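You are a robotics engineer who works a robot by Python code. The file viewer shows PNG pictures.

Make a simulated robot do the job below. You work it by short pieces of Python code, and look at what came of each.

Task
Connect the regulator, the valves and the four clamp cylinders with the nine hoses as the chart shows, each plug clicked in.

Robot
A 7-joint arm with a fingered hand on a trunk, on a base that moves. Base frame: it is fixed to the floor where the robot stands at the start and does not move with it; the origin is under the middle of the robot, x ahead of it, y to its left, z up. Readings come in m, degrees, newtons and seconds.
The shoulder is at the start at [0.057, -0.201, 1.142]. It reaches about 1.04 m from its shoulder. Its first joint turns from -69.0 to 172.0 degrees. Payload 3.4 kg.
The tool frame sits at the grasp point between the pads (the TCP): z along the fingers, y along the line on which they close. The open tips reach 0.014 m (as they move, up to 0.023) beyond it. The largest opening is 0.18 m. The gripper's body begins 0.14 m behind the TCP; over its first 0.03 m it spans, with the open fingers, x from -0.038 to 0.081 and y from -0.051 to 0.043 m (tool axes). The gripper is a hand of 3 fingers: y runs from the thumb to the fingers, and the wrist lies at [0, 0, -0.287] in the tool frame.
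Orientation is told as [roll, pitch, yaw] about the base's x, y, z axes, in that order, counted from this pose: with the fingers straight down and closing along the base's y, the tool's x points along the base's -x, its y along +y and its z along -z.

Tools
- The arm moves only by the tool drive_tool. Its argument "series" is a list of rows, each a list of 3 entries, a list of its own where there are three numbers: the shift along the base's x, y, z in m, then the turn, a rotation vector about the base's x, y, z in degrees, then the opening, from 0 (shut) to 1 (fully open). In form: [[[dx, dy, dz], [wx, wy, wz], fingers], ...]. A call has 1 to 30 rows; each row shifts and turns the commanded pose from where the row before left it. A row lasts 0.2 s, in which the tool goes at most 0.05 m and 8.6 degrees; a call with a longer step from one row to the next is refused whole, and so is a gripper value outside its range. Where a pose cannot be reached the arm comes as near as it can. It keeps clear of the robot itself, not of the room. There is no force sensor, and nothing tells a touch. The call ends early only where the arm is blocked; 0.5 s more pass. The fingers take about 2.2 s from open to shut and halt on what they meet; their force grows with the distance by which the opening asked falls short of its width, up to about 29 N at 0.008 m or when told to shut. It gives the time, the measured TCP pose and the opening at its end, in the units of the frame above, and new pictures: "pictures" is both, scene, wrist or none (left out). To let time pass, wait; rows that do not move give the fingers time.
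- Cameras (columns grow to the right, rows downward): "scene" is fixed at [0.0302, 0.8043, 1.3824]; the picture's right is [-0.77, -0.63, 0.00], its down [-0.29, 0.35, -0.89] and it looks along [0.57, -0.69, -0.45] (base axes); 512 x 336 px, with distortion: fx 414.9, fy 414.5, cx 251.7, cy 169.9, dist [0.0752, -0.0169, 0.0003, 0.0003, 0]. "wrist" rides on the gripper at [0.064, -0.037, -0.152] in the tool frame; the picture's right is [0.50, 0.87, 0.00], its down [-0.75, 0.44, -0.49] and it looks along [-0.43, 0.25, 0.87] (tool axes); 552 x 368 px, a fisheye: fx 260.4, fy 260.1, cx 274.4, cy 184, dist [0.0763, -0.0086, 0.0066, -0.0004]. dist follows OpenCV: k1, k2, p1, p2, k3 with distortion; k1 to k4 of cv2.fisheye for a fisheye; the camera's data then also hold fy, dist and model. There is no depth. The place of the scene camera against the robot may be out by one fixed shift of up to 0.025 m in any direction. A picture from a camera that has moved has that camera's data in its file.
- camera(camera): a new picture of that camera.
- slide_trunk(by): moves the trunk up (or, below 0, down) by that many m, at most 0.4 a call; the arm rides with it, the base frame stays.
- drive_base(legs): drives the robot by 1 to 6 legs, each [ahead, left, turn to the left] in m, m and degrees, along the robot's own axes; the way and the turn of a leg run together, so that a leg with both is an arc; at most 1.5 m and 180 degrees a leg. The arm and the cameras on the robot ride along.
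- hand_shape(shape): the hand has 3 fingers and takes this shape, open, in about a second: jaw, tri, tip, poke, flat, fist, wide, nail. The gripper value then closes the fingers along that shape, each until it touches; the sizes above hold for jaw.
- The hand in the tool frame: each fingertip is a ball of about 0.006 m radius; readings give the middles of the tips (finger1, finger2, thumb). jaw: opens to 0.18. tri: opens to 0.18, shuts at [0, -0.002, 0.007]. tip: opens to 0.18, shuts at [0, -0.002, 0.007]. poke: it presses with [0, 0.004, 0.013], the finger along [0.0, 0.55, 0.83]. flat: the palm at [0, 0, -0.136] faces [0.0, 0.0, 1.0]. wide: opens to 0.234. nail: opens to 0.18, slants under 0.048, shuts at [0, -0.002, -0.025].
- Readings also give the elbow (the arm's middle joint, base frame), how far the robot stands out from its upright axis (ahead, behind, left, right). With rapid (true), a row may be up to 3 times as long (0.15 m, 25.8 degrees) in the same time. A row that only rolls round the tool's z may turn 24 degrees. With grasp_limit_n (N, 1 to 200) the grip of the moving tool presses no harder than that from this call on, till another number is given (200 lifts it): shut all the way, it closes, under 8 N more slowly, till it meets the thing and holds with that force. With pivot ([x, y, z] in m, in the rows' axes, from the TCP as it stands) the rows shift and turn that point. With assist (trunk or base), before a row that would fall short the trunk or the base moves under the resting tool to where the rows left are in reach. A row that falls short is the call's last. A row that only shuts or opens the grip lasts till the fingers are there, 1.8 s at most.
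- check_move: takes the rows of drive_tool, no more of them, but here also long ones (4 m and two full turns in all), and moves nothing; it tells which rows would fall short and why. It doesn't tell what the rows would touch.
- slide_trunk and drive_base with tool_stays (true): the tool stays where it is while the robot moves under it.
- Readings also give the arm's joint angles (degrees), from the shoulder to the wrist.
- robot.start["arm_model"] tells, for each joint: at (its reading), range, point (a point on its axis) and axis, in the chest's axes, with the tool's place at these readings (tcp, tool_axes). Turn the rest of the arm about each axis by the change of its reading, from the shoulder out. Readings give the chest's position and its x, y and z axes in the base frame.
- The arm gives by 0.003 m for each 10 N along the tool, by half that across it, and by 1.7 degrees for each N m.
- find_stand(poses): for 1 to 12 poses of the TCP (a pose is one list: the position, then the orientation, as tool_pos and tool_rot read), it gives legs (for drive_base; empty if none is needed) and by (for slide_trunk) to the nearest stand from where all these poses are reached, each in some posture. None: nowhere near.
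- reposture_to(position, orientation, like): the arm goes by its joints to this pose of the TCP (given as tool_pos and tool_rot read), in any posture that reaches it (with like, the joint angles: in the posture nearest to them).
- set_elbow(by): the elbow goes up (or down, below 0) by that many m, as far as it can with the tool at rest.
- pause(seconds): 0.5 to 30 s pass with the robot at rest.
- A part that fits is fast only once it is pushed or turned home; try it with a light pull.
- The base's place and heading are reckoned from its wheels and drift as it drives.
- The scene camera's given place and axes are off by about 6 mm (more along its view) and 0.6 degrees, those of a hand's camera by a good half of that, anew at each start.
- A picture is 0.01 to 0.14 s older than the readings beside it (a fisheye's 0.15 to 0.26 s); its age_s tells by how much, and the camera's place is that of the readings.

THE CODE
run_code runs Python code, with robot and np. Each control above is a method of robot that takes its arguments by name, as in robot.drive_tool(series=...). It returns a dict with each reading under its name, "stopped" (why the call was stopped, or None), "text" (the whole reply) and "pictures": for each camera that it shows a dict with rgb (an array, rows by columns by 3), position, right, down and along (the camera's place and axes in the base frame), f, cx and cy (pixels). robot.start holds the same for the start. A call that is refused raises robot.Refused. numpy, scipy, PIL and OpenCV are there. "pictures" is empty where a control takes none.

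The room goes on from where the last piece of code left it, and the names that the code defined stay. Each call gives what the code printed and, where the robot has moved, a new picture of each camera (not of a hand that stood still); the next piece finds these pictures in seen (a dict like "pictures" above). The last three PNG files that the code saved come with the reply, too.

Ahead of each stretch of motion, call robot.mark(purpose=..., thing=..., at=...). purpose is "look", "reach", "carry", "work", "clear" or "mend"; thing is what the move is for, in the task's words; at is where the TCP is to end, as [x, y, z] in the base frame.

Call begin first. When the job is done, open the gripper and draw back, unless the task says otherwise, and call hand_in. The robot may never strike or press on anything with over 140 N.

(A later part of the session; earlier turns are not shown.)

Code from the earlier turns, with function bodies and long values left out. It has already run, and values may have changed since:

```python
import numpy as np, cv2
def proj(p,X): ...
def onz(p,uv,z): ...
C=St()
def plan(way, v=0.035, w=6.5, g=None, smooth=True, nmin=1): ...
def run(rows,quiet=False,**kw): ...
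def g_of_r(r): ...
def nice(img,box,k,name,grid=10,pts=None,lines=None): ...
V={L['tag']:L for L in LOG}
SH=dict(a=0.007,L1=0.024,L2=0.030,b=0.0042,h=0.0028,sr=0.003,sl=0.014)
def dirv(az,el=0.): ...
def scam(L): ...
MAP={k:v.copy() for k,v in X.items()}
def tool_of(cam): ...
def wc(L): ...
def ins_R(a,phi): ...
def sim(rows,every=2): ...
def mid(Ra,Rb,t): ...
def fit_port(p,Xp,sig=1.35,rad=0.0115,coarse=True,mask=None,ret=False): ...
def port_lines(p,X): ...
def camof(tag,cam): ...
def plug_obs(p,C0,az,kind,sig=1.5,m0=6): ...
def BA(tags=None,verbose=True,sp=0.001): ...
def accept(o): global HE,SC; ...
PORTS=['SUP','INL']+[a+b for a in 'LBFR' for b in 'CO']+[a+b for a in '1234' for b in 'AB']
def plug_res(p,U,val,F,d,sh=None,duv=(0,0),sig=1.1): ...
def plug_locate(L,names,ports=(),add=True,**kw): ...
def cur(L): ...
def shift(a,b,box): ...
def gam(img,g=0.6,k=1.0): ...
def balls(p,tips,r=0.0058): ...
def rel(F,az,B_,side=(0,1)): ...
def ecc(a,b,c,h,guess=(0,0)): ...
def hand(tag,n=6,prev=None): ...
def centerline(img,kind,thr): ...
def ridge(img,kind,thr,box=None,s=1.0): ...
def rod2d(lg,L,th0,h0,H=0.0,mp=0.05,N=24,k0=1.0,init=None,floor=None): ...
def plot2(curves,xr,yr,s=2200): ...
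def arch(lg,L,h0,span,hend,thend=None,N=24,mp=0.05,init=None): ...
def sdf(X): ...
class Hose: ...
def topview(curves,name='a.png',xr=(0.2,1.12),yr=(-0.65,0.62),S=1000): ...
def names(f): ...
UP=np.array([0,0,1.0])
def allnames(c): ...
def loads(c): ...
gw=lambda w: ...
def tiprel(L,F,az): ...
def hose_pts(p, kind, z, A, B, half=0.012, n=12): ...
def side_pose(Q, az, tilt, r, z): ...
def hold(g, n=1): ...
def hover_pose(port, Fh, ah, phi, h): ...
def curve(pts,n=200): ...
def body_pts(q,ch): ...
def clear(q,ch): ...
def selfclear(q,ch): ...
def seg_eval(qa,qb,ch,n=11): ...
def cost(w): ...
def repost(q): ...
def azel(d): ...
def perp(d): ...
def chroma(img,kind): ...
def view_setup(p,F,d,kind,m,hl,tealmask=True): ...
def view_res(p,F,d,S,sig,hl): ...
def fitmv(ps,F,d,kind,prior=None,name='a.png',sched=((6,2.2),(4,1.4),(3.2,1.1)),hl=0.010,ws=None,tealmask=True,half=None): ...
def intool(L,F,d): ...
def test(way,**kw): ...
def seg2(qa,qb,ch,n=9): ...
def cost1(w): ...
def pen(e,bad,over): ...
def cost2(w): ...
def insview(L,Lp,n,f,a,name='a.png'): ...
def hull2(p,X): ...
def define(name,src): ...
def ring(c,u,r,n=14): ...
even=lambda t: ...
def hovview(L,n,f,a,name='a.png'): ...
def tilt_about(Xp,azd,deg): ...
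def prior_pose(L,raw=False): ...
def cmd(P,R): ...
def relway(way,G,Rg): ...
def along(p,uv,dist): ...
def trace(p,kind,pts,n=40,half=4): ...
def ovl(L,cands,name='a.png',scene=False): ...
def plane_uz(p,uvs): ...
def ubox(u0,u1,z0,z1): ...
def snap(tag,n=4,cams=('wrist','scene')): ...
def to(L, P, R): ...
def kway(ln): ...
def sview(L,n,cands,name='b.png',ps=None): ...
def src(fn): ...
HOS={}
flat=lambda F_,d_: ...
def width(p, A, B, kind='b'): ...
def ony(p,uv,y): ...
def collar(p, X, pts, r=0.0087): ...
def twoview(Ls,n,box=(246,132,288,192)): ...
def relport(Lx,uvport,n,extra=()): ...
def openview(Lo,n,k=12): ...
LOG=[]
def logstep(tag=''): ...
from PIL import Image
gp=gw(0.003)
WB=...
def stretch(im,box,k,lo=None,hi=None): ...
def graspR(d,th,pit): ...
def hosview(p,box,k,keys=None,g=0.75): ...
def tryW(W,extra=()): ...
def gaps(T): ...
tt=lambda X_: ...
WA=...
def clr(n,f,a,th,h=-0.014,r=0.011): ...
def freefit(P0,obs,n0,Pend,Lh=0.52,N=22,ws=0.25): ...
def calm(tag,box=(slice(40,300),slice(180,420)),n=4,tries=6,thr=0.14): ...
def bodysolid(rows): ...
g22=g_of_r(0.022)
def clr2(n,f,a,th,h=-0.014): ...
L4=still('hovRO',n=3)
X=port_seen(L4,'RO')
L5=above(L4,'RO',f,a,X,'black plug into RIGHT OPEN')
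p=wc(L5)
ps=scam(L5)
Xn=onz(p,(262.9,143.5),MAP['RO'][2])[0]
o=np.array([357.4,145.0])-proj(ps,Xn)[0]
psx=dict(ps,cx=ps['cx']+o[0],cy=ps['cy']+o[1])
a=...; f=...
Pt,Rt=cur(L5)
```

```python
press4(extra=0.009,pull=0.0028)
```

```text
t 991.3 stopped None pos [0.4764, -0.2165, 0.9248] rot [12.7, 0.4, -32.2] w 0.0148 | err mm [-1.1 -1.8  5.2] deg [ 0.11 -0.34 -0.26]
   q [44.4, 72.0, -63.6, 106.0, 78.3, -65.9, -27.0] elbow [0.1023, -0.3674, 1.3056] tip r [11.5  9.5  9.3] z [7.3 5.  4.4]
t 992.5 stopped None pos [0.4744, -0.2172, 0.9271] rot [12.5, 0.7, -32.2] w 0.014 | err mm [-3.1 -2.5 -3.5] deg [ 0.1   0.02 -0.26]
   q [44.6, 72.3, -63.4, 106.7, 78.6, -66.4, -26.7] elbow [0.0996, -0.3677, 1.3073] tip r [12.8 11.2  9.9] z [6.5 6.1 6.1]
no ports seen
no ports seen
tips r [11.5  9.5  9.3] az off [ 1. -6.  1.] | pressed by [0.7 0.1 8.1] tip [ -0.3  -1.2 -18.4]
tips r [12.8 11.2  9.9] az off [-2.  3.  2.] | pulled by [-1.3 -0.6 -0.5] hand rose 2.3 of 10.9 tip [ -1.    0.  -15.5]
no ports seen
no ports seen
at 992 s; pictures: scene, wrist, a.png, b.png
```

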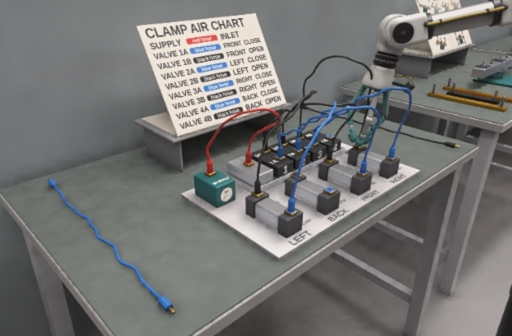

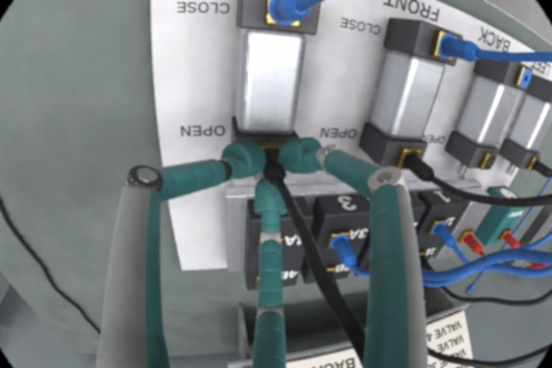

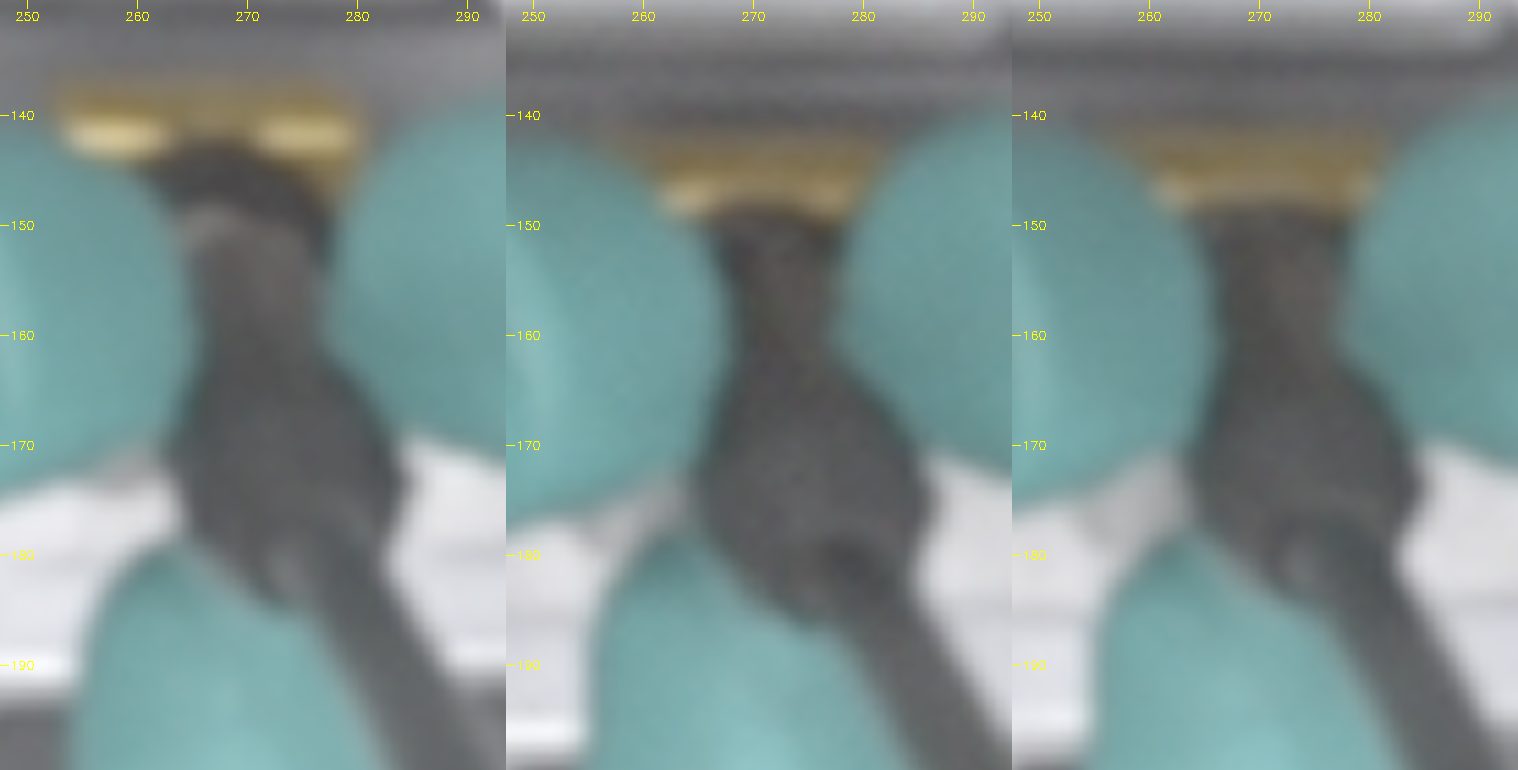

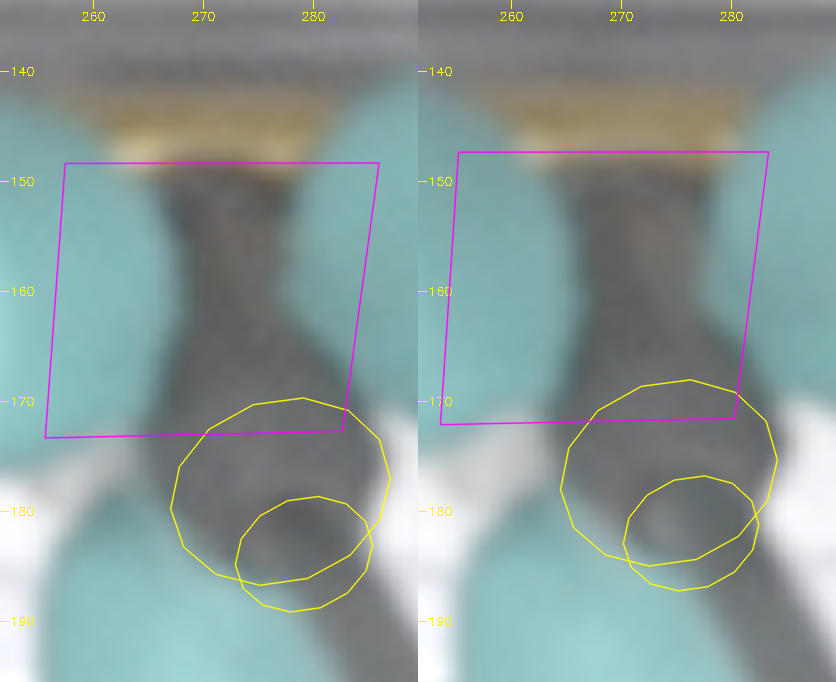

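```python
Lb=INS['LL']; pullmore(3.0)
def imshift(La,Lb,box):
    A_=cv2.cvtColor(wc(La)['rgb'].astype(np.uint8),cv2.COLOR_RGB2GRAY).astype(np.float32); B_=cv2.cvtColor(wc(Lb)['rgb'].astype(np.uint8),cv2.COLOR_RGB2GRAY).astype(np.float32)
    x0,y0,x1,y1=box; w=np.eye(2,3,dtype=np.float32); m=np.zeros(A_.shape,np.uint8); m[y0:y1,x0:x1]=1
    w[:,2]=[x0,y0]; cc,w=cv2.findTransformECC(A_[y0:y1,x0:x1],B_,w,cv2.MOTION_TRANSLATION,(3,60,1e-4),None,1); return (w[:,2]-[x0,y0]).round(2)
print('cylinder',imshift(Lb,INS['LL'],(232,105,305,140)),'plug',imshift(Lb,INS['LL'],(266,170,292,192)),'valve',imshift(Lb,INS['LL'],(310,195,365,260)))
```

```text
t 993.3 stopped None pos [0.4746, -0.2156, 0.9287] rot [12.4, 0.6, -32.1] w 0.0137 | err mm [-2.9 -0.9 -4.9] deg [-0.04 -0.01 -0.16]
   q [44.6, 72.5, -63.3, 107.0, 78.6, -66.6, -26.5] elbow [0.1004, -0.3684, 1.3071] tip r [12.8 11.2 10.6] z [6.5 6.1 5.7]
tips r [12.8 11.2 10.6] az off [-2.  3. -1.] | pulled by [-1.1  1.  -1.9] hand rose 1.6 of 3.0
cylinder [-0.96 -1.28] plug [-1.4  -1.11] valve [-1.03 -1.03]
at 993 s; pictures: scene, wrist, a.png
```

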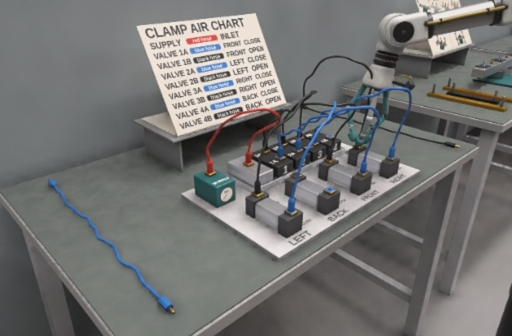

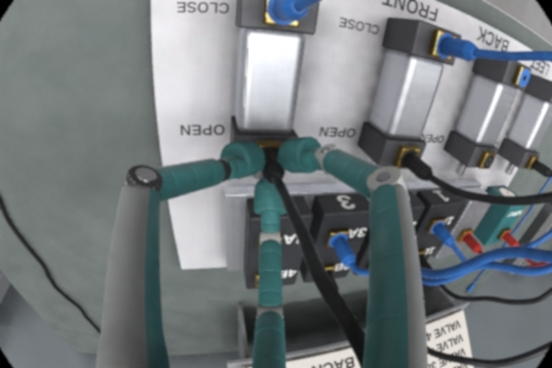

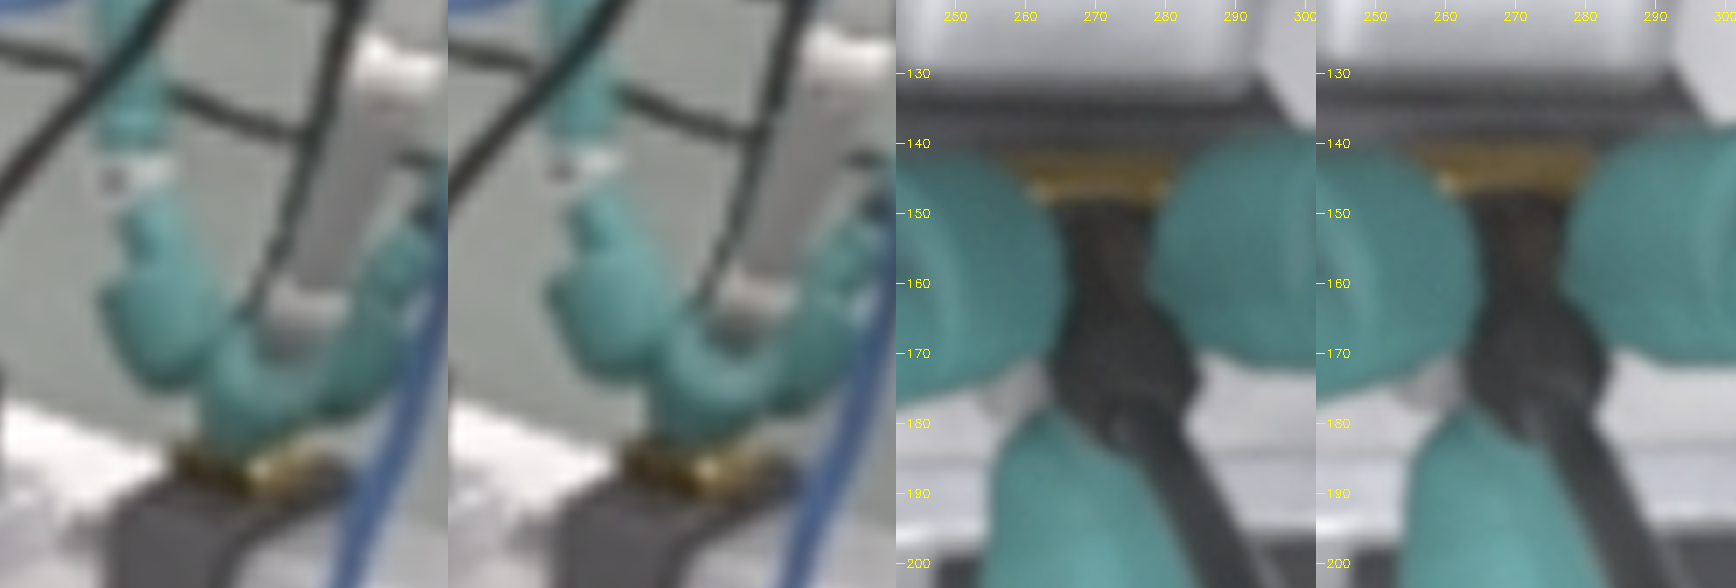

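```python
letgo('k'); L=still('oRO',n=3); aloc(L); pw=wc(L); ps=scam(L)
seatview([L],'RO',INS['X'],name='a.png',g=0.6,gain=1.4)
Image.fromarray(hosview(pw,(230,0,552,368),4)).save('b.png'); Image.fromarray(hosview(ps,(200,40,430,230),7)).save('c.png')
```

```text
t 994.7 stopped None pos [0.4745, -0.2157, 0.9322] rot [12.5, 0.6, -32.1] w 0.0317 | err mm [-3.  -1.   0.5] deg [ 0.05 -0.07 -0.16]
   q [44.8, 72.5, -63.2, 106.9, 78.8, -66.7, -26.7] elbow [0.1004, -0.3684, 1.3071] tip r [22.1 21.2 21.6] z [8.7 6.9 6.5]
no ports seen
no ports seen
at 995 s; pictures: scene, wrist, a.png, b.png, c.png
```

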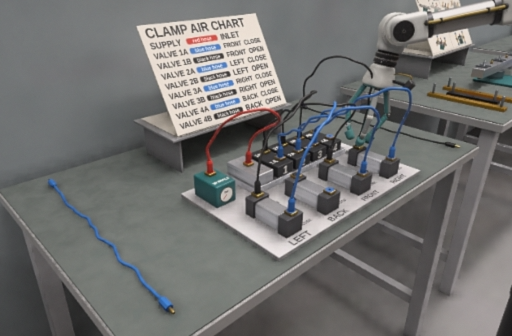

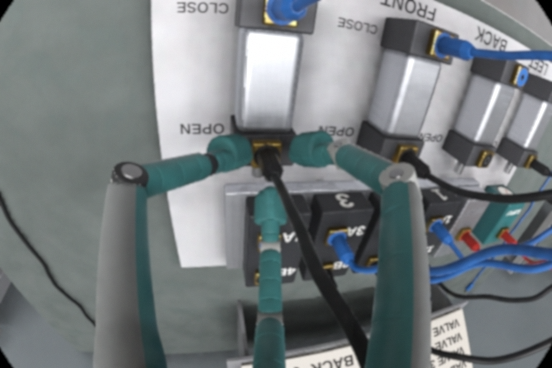

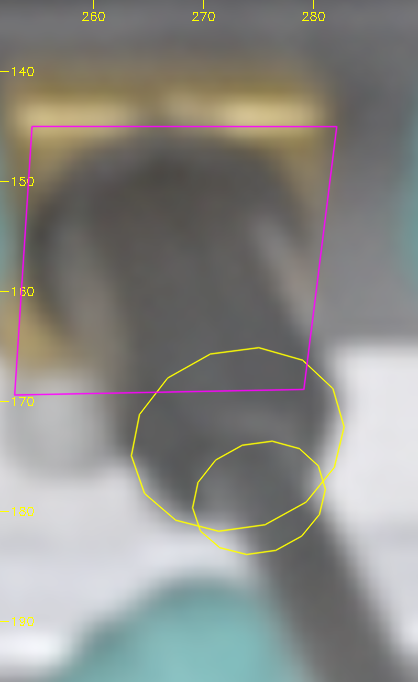

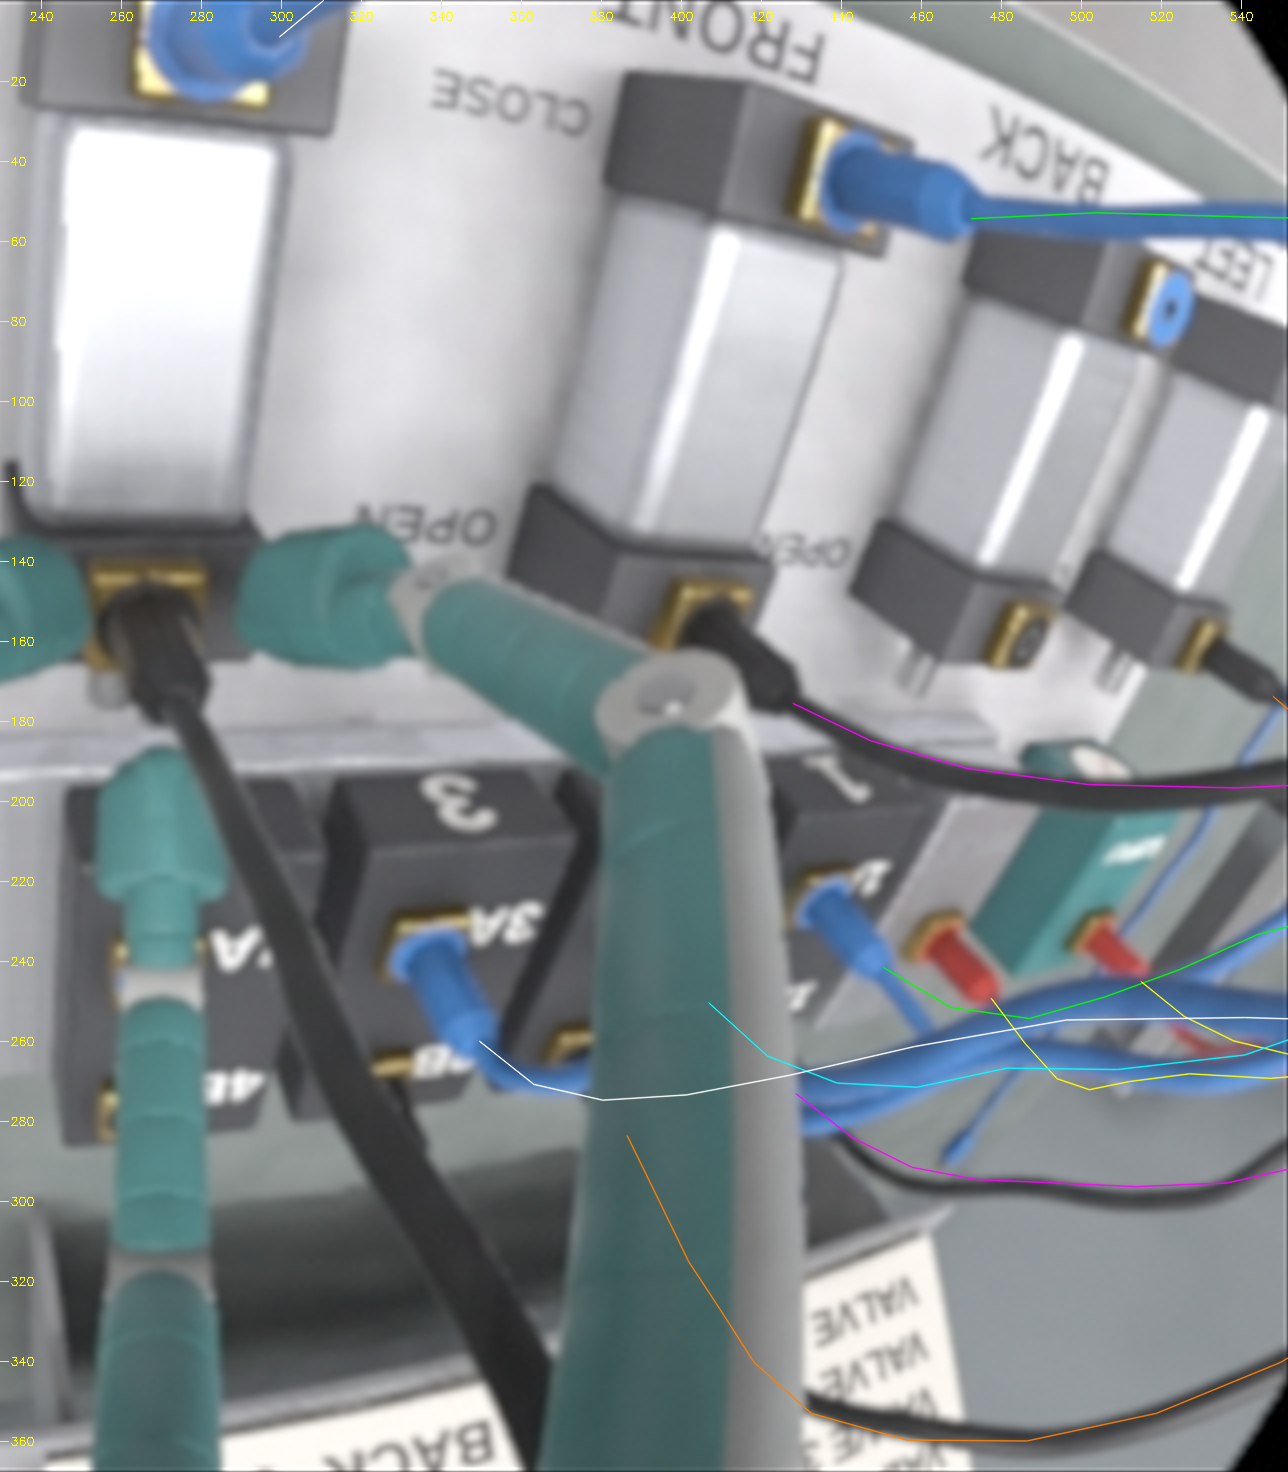

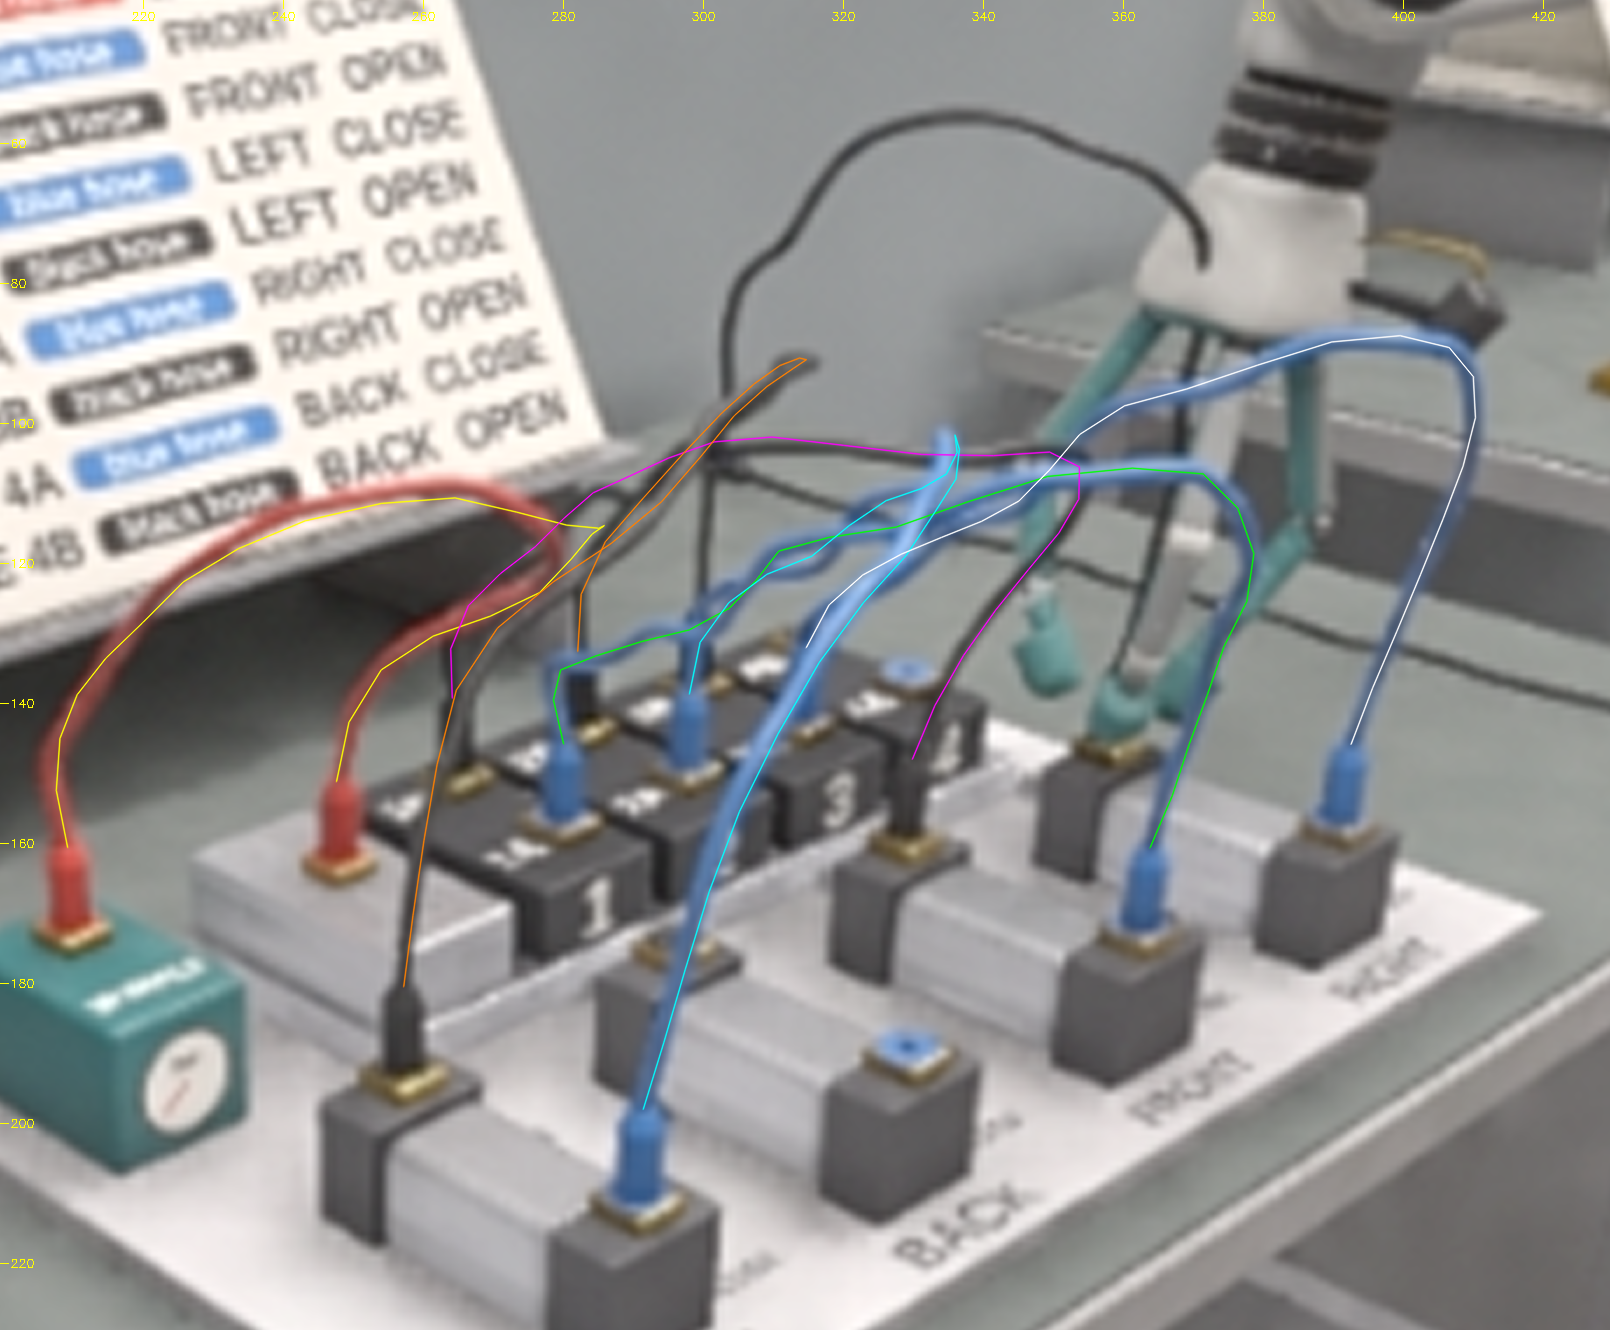

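```python
Es=[(299.7,125),(300.5,110),(303.7,95),(304,83),(308,77),(312,74),(318,65),(326,58.5),(337,56),(348,58.5),(358,62),(367,67),(371.5,77),(370.5,90),(368,105),(364,120),(359.5,135)]
Ew=[(277,182),(288,205),(305,235),(325,275),(345,315),(362,350)]
HOS['K3']=curvefit([MAP['3B']+UP*0.029,[0.635,-0.145,1.02],[0.61,-0.14,1.12],[0.55,-0.15,1.17],[0.49,-0.18,1.13],[0.475,-0.2,1.03],MAP['RO']+UP*0.029],[(ps,Es),(pw,Ew)],'3B','RO'); print(HOS['K3'][::2].round(3).tolist())
def mapview(extra=(),name='a.png'):
    cols={'R':(220,0,0),'H1':(0,170,0),'K1':(200,0,200),'H2':(0,170,200),'K2':(230,120,0),'H3':(0,0,255),'K3':(0,0,0),'H4':(90,90,255),'K4':(90,90,90),'B':(150,150,150)}
    ims=[]
    for fn,sz in ((lambda P:np.c_[(0.33-P[:,1])*1500,(0.75-P[:,0])*1500],(975,740)),(lambda P:np.c_[(P[:,0]-0.26)*1500,(1.32-P[:,2])*1500],(740,740))):
        im=np.full((sz[1],sz[0],3),255,np.uint8)
        for n in PORTS:
            u=fn(MAP[n][None])[0].astype(int); cv2.circle(im,tuple(map(int,u)),14,(180,150,0),2); cv2.putText(im,n,(int(u[0])+14,int(u[1])+22),0,0.55,(120,90,0),1)
        for k,v in HOS.items():
            U=fn(v).astype(np.int32); cv2.polylines(im,[U],False,cols.get(k,(0,0,0)),3,cv2.LINE_AA)
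            if not ims:
                for i in range(2,len(v)-1,3): cv2.putText(im,'%d'%round(v[i,2]*100),(int(U[i,0])+4,int(U[i,1])-4),0,0.45,cols.get(k,(0,0,0)),1)
        for A in extra:
            for u,r in zip(fn(A[:,:3]),A[:,3]): cv2.circle(im,tuple(map(int,u)),int(r*1500),(0,150,130),1)
        ims.append(im)
    Image.fromarray(np.hstack(ims)).save(name)
mapview()
```

```text
3B RO len 0.521 cost 12.3 apex [ 0.534 -0.169  1.148]
[[0.637, -0.147, 0.941], [0.633, -0.145, 0.988], [0.628, -0.144, 1.036], [0.619, -0.143, 1.082], [0.593, -0.15, 1.121], [0.556, -0.161, 1.147], [0.512, -0.177, 1.143], [0.475, -0.196, 1.122], [0.462, -0.204, 1.078], [0.464, -0.205, 1.031], [0.469, -0.206, 0.984], [0.478, -0.205, 0.937]]
at 995 s; pictures: a.png
```

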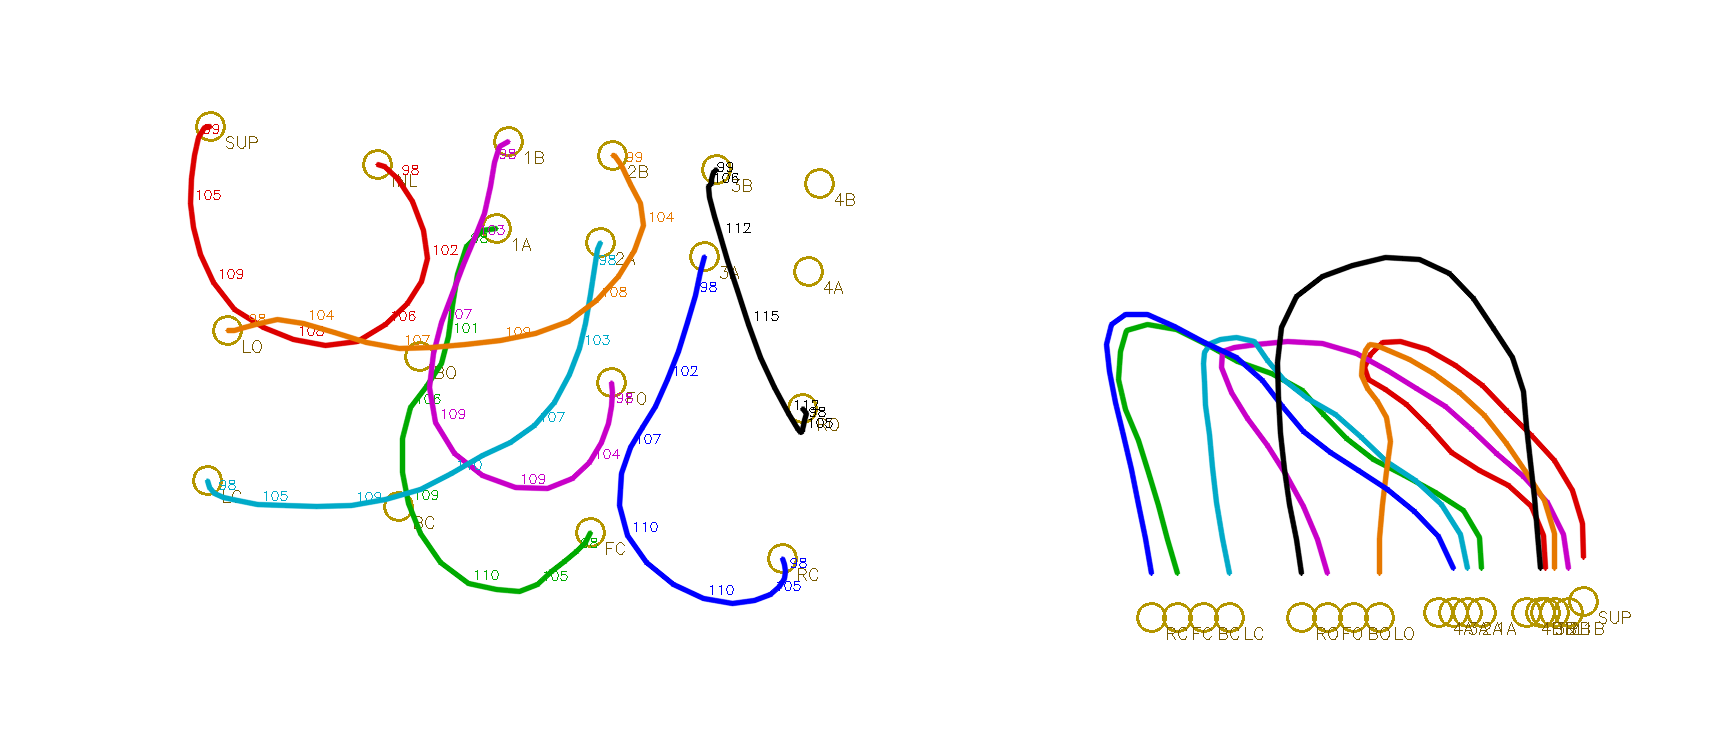

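```python
def desc(P,R): return np.round(P,3).tolist(),'th %.0f z-az %.0f lean %.0f'%(azel(-R[:,1])[0]%360,azel(R[:,2])[0],90+azel(R[:,2])[1])
for nm,W_ in (('WA',WA),('WB',WB)):
    print(nm); [print('  ',desc(np.array(w[0]),w[1])) for w in W_]
for k in ('pin2','b3e','far'): print(k,desc(*uncmd(V[k]['cp'],V[k]['cR'])),V[k]['g'],spiral(V[k]['tips']))
print(type(LOG),len(LOG)); print(str(LOG[-1])[:400])
Image.fromarray(np.hstack([cv2.resize(gam(wc(V[k])['rgb'],0.75,1.1),(828,552)) for k in ('pin2','b3e')])).save('a.png')
```

```text
WA
   ([0.345, 0.447, 0.875], 'th 206 z-az -6 lean 22')
   ([0.42, 0.44, 0.99], 'th 210 z-az 10 lean 10')
   ([0.58, 0.42, 1.18], 'th 239 z-az 32 lean 18')
   ([0.745, 0.385, 1.36], 'th 276 z-az 27 lean 41')
   ([0.757, 0.25, 1.378], 'th 280 z-az 19 lean 36')
   ([0.725, 0.0, 1.385], 'th 279 z-az 0 lean 28')
   ([0.692, -0.28, 1.385], 'th 275 z-az -20 lean 29')
   ([0.735, -0.405, 1.385], 'th 268 z-az -28 lean 40')
WB
   ([0.705, -0.405, 1.335], 'th 264 z-az -28 lean 35')
   ([0.6, -0.39, 1.228], 'th 254 z-az -28 lean 24')
   ([0.45, -0.36, 1.078], 'th 232 z-az -28 lean 10')
   ([0.29, -0.331, 0.915], 'th 203 z-az 0 lean 0')
   ([0.252, -0.325, 0.866], 'th 198 z-az 0 lean 0')
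   ([0.229, -0.322, 0.828], 'th 198 z-az 0 lean 0')
pin2 ([0.53, 0.44, 0.93], 'th 200 z-az 40 lean 4') 0.016666666666666666 tips r [10.   4.3  7.6] az off [-3.  8.  1.]
b3e ([0.344, 0.445, 0.848], 'th 203 z-az -8 lean 18') 0.13333333333333333 tips r [18.2 19.4 19.6] az off [-1. -2. -2.]
far ([0.735, -0.405, 1.385], 'th 268 z-az -28 lean 40') 0.016666666666666666 tips r [12.2  5.   3.6] az off [ 9. 13.  2.]
<class 'list'> 168
{'tag': 'oRO', 'p': array([ 0.4745, -0.2157,  0.9322]), 'R': array([[-0.84707547,  0.52072232,  0.1063551 ],
       [ 0.53136944,  0.82583733,  0.18878353],
       [ 0.01047178,  0.21642775, -0.97624248]]), 'tips': array([[ 0.0191,  0.0112,  0.0087],
       [-0.0188,  0.0099,  0.0069],
       [ 0.0001, -0.0216,  0.0065]]), 'q': array([ 44.8,  72.5, -63.2, 106.9,  78.8, -66.7, -26.7]), 'stand': 2,
at 995 s; pictures: a.png
```

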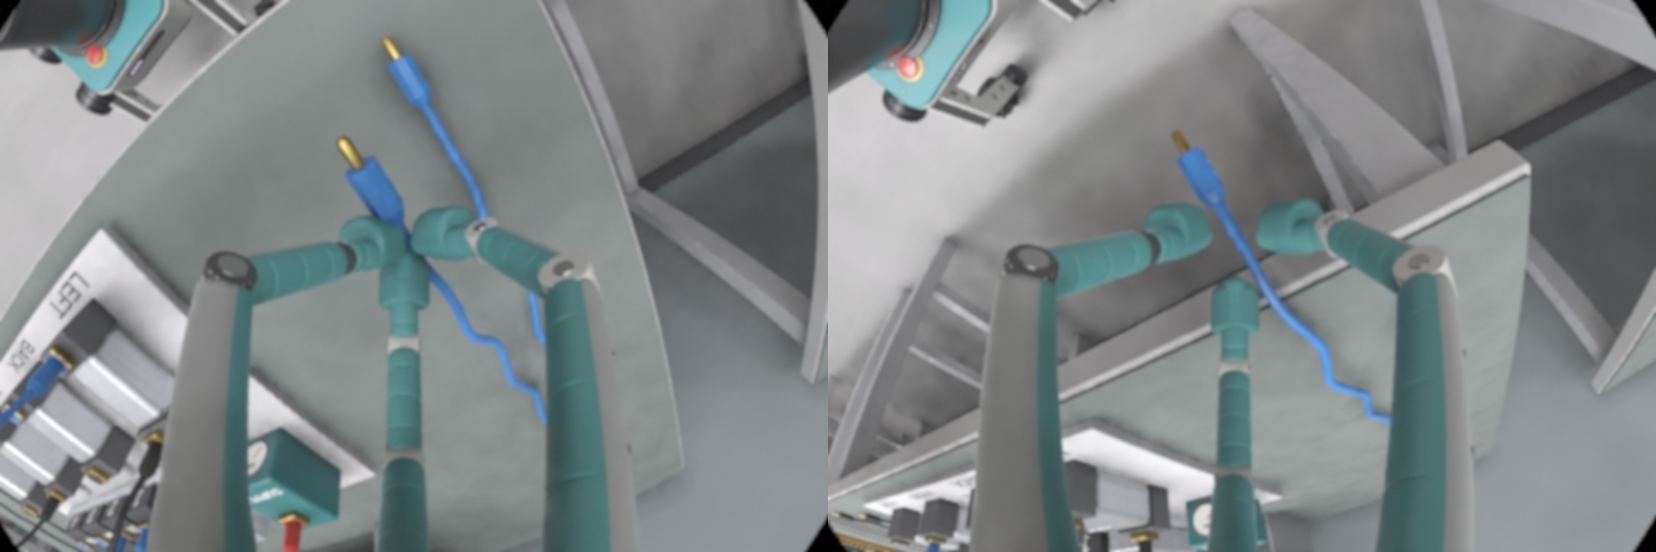

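```python
pk=wc(V['pin2']); B4=np.array([onz(pk,uv,z)[0] for uv,z in [((268,40),0.852),((283,69),0.852),((300,97),0.85),((319,130),0.848),((322,145),0.848)]]); print(B4.round(3))
P0_,R0_=uncmd(C.cp,C.cR); g20=g_of_r(0.020)
W=[(P0_+0.008*dirv(238)+UP*0.024,R0_),(P0_+0.048*dirv(238)+UP*0.045,thR(238,58,10)),((0.425,-0.275,1.08),thR(232,58,5)),((0.40,-0.225,1.195),thR(222)),((0.405,-0.08,1.215),thR(212)),((0.43,0.12,1.20),thR(205)),((0.47,0.31,1.12),thR(201,40,3)),((0.505,0.46,0.98),thR(200,40,6)),((0.512,0.488,0.89),thR(200,40,7))]
way=[cmd(np.array(P,float),R)+(g22,) for P,R in W]; rows=prep(way,box=3,v=0.047)
for ln in (4,6,8): print(ln,tryW(W,[((0.512,0.486,0.8548),thR(200,40,ln))])[:140])
```

```text
[[0.464 0.498 0.852]
 [0.491 0.492 0.852]
 [0.52  0.488 0.85 ]
 [0.557 0.483 0.848]
 [0.572 0.476 0.848]]
28 every row is in reach
fingertips at the last pose, as now bent (base frame): [[0.513, 0.504, 0.882], [0.526, 0.468, 0.881], [0.489, 0.475, 0.878]]
hose  [  3   5   7  15  32  41  50  60  66  77  85  85  96  96  88  90  93  93  86  90 103 123 144 166 191 215 233 245 249]
solid [ 12  20  38  71 109 152 194 235 265 284 292 295 296 293 289 284 273 257 239 226 216 211 198 167 133  94  59  37  30]
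body  [-19 -16  -1  24  56  87 118 149 171 187 197 208 215 215 211 210 212 205 193 186 182 183 184 193 207 219 229 234 235]
4 every row is in reach fingertips at the last pose, as now bent (base frame): [[0.513, 0.502, 0.845], [0.526, 0.466, 0.846], [0.488, 0.473, 0
6 every row is in reach fingertips at the last pose, as now bent (base frame): [[0.513, 0.502, 0.846], [0.526, 0.466, 0.846], [0.488, 0.473, 0
8 every row is in reach fingertips at the last pose, as now bent (base frame): [[0.513, 0.502, 0.847], [0.526, 0.466, 0.846], [0.489, 0.473, 0
at 995 s; pictures: scene, wrist
```

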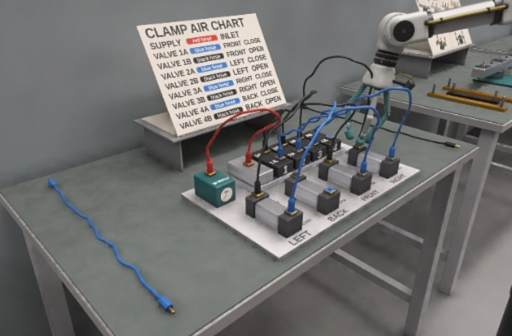

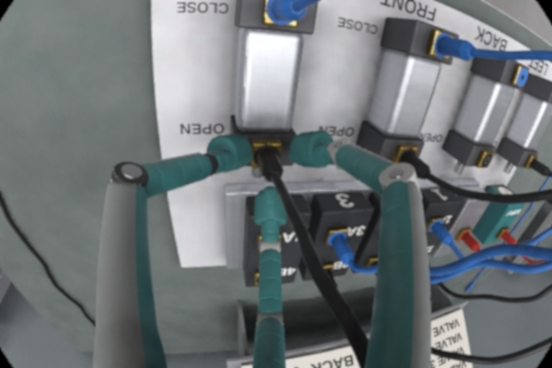

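```python
W[-1]=((0.512,0.487,0.888),thR(201,40,5))
way=[cmd(np.array(P,float),R)+(g22,) for P,R in W]; rows=plan2(way,box=3,v=0.046); assert ok(rows)[0] and len(rows)<=30
robot.mark(purpose='reach',thing='blue hose for VALVE 4A',at=way[-1][0].round(3).tolist())
run(rows); L=still('b4a',n=3); pw=wc(L); ps=scam(L)
Image.fromarray(nice(gam(pw['rgb'],0.75,1.1),(170,30,430,290),4,None,10,lines=[(proj(pw,B4),(255,255,255))])).save('a.png'); Image.fromarray(hosview(ps,(240,40,430,200),6)).save('b.png')
```

```text
t 1001.6 stopped None pos [0.5096, 0.4804, 0.8851] rot [4.6, 1.4, -69.2] w 0.0309 | err mm [-0.7 -1.3 -1.7] deg [-0.26  0.04 -0.35]
   q [67.3, -20.1, -98.6, 53.3, 69.4, -73.5, 56.9] elbow [0.3119, 0.1499, 1.2582] tip r [22.1 22.8 23.2] z [8.7 7.4 8.6]
at 1002 s; pictures: scene, wrist, a.png, b.png
```

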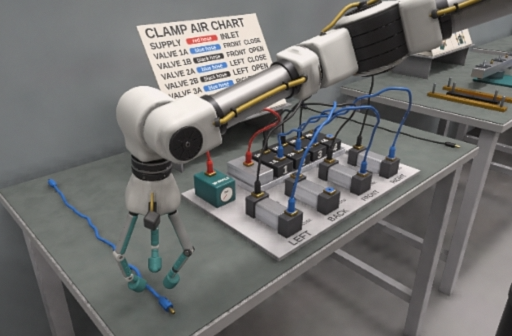

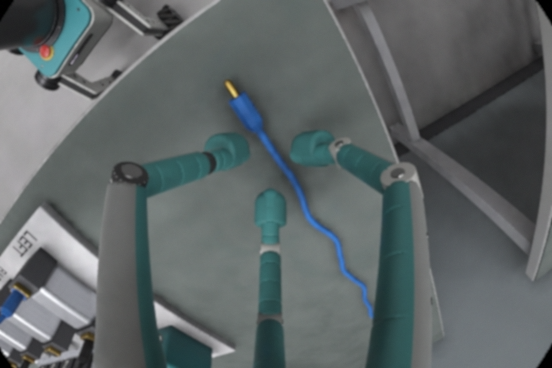

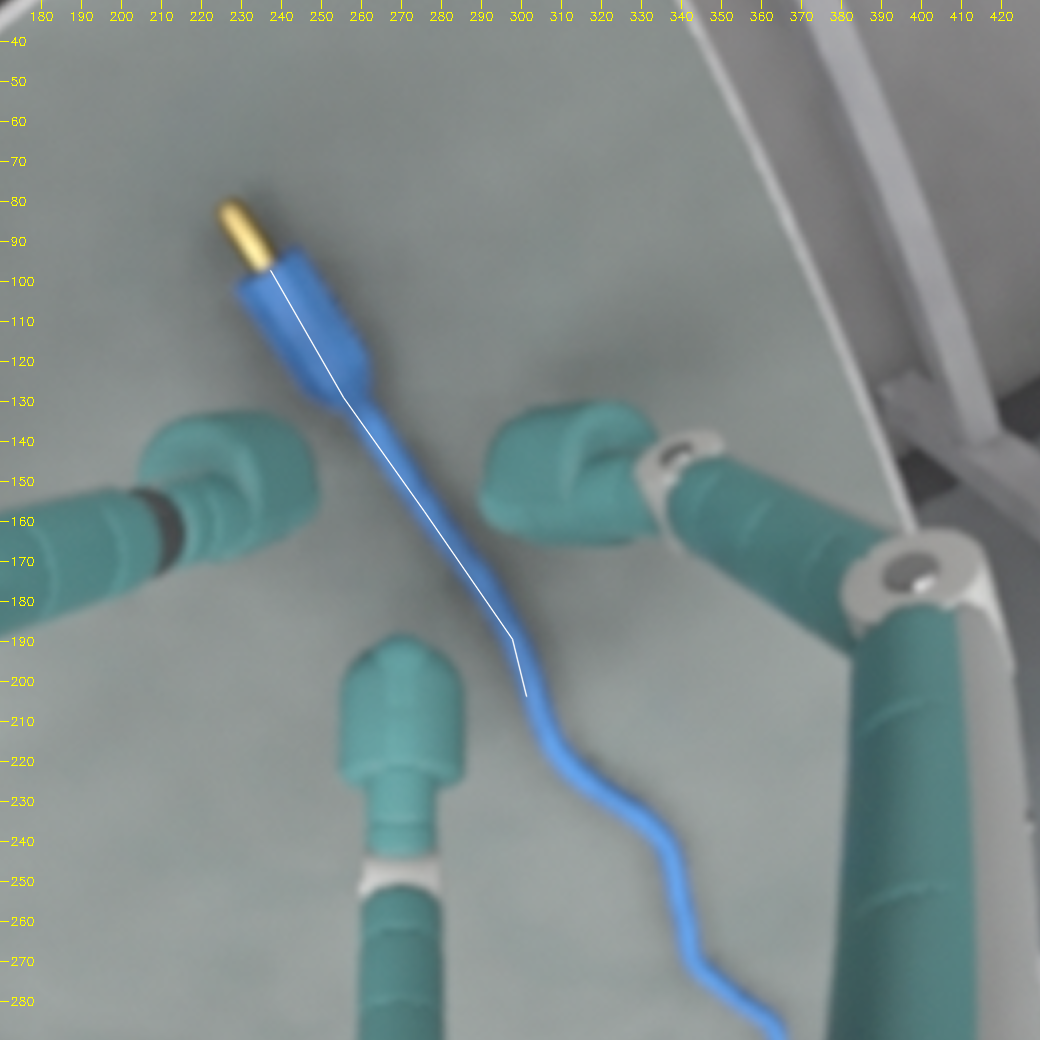

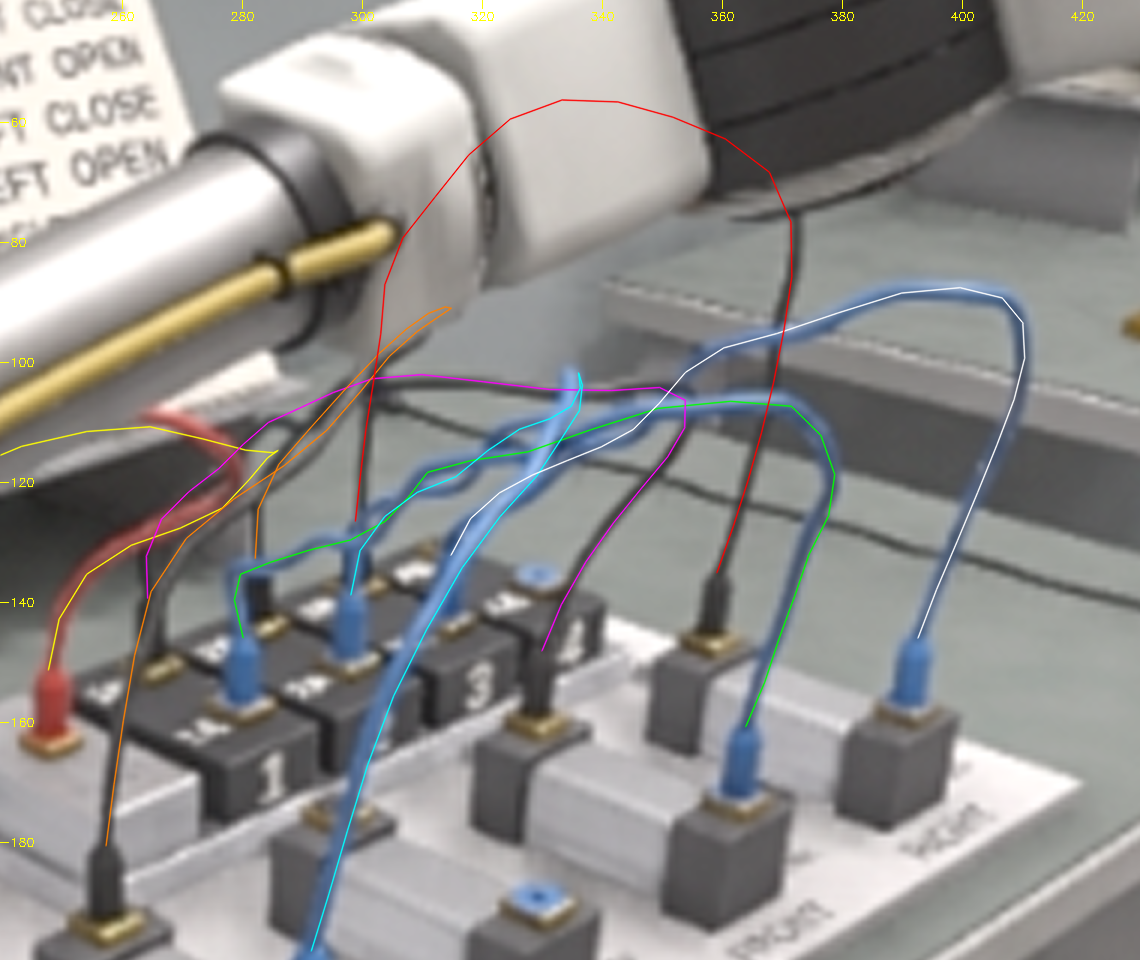

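```python
T_=np.array([onz(pw,uv,z)[0] for uv,z in [((236.5,97),0.852),((257,131),0.852),((267.5,145),0.851),((279,161),0.8497),((291,177),0.8485)]]); print(T_.round(4)); az=azel(T_[1]-T_[4])[0]; print(az,np.linalg.norm(T_[2]-T_[0]))
Rp=thR(az+30,40,4); G=np.r_[T_[2][:2]+0.003*dirv(az+180)[:2],0.8548]-0.0025*dirv(az-90)-0.0005*dirv(40)
way=[to(L,G+UP*0.012,Rp)+(g_of_r(0.019),),to(L,G,Rp)+(g_of_r(0.018),)]
W=[(G+[-0.012,-0.002,0.005],Rp),((0.44,0.468,0.8605),thR(202,10,7)),((0.383,0.454,0.8605),thR(202,-8,13)),((0.344,0.445,0.849),thR(203,-8,18))]
way2=[to(L,np.array(P,float),R)+(gp,) for P,R in W]
t=robot.check_move(series=longrows(way+way2))['text']; print(t[:200]); assert t.startswith('every row')
run(plan(way,v=0.016)); run(hold(gp,4),grasp_limit_n=4); print(spiral())
L2=snap('pin6',n=1,cams=('wrist',)); rows=plan(way2,v=0.022); print(np.array(pathclear(rows,allh()))[:,1])
robot.mark(purpose='carry',thing='blue hose for VALVE 4A',at=way2[-1][0].round(3).tolist())
run(rows); print(spiral()); L3=snap('drag6',n=1)
Image.fromarray(np.hstack([nice(gam(wc(x)['rgb'],0.7,1.15),(190,60,390,260),4,None,20) for x in (L2,L3)])).save('a.png')
```

```text
[[0.4641 0.4976 0.852 ]
 [0.4931 0.4917 0.852 ]
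 [0.5073 0.4901 0.851 ]
 [0.5244 0.4879 0.8497]
 [0.5432 0.4859 0.8485]]
173.39643397723302 0.04387419990042911
every row is in reach
fingertips at the last pose, as now bent (base frame): [[0.346, 0.461, 0.841], [0.36, 0.426, 0.848], [0.323, 0.43, 0.835]]
t 1002.6 stopped None pos [0.5082, 0.4819, 0.8549] rot [4.1, 1.2, -66.5] w 0.0241 | err mm [-0.  -0.8 -0.4] deg [-0.16 -0.23 -0.37]
   q [64.3, -23.3, -99.8, 45.4, 69.6, -70.8, 50.2] elbow [0.2976, 0.1706, 1.2431] tip r [17.  17.9 16.7] z [6.5 6.8 7.3]
t 1004.6 stopped None pos [0.5075, 0.4805, 0.8561] rot [4.1, 1.2, -66.2] w 0.0 | err mm [-0.7 -2.2  0.8] deg [-0.16 -0.23 -0.07]
   q [64.3, -23.2, -99.7, 45.5, 69.5, -70.9, 50.1] elbow [0.2974, 0.1735, 1.247] tip r [10.5  5.5  7. ] z [8.7 7.7 8.1]
tips r [10.5  5.5  7. ] az off [-3. 11.  2.]
[-2  2  3  3  3  3  3  3 11 20]
t 1007.1 stopped None pos [0.3397, 0.44, 0.8474] rot [15.6, -9.0, -68.1] w 0.0 | err mm [-2.9 -0.7 -2.1] deg [-0.04 -0.02 -0.33]
   q [60.5, -12.4, -113.8, 92.1, 44.3, -86.1, 93.2] elbow [0.3071, 0.0999, 1.2055] tip r [10.5  5.5  7. ] z [8.7 7.7 8.1]
tips r [10.5  5.5  7. ] az off [-3. 11.  2.]
at 1007 s; pictures: scene, wrist, a.png
```

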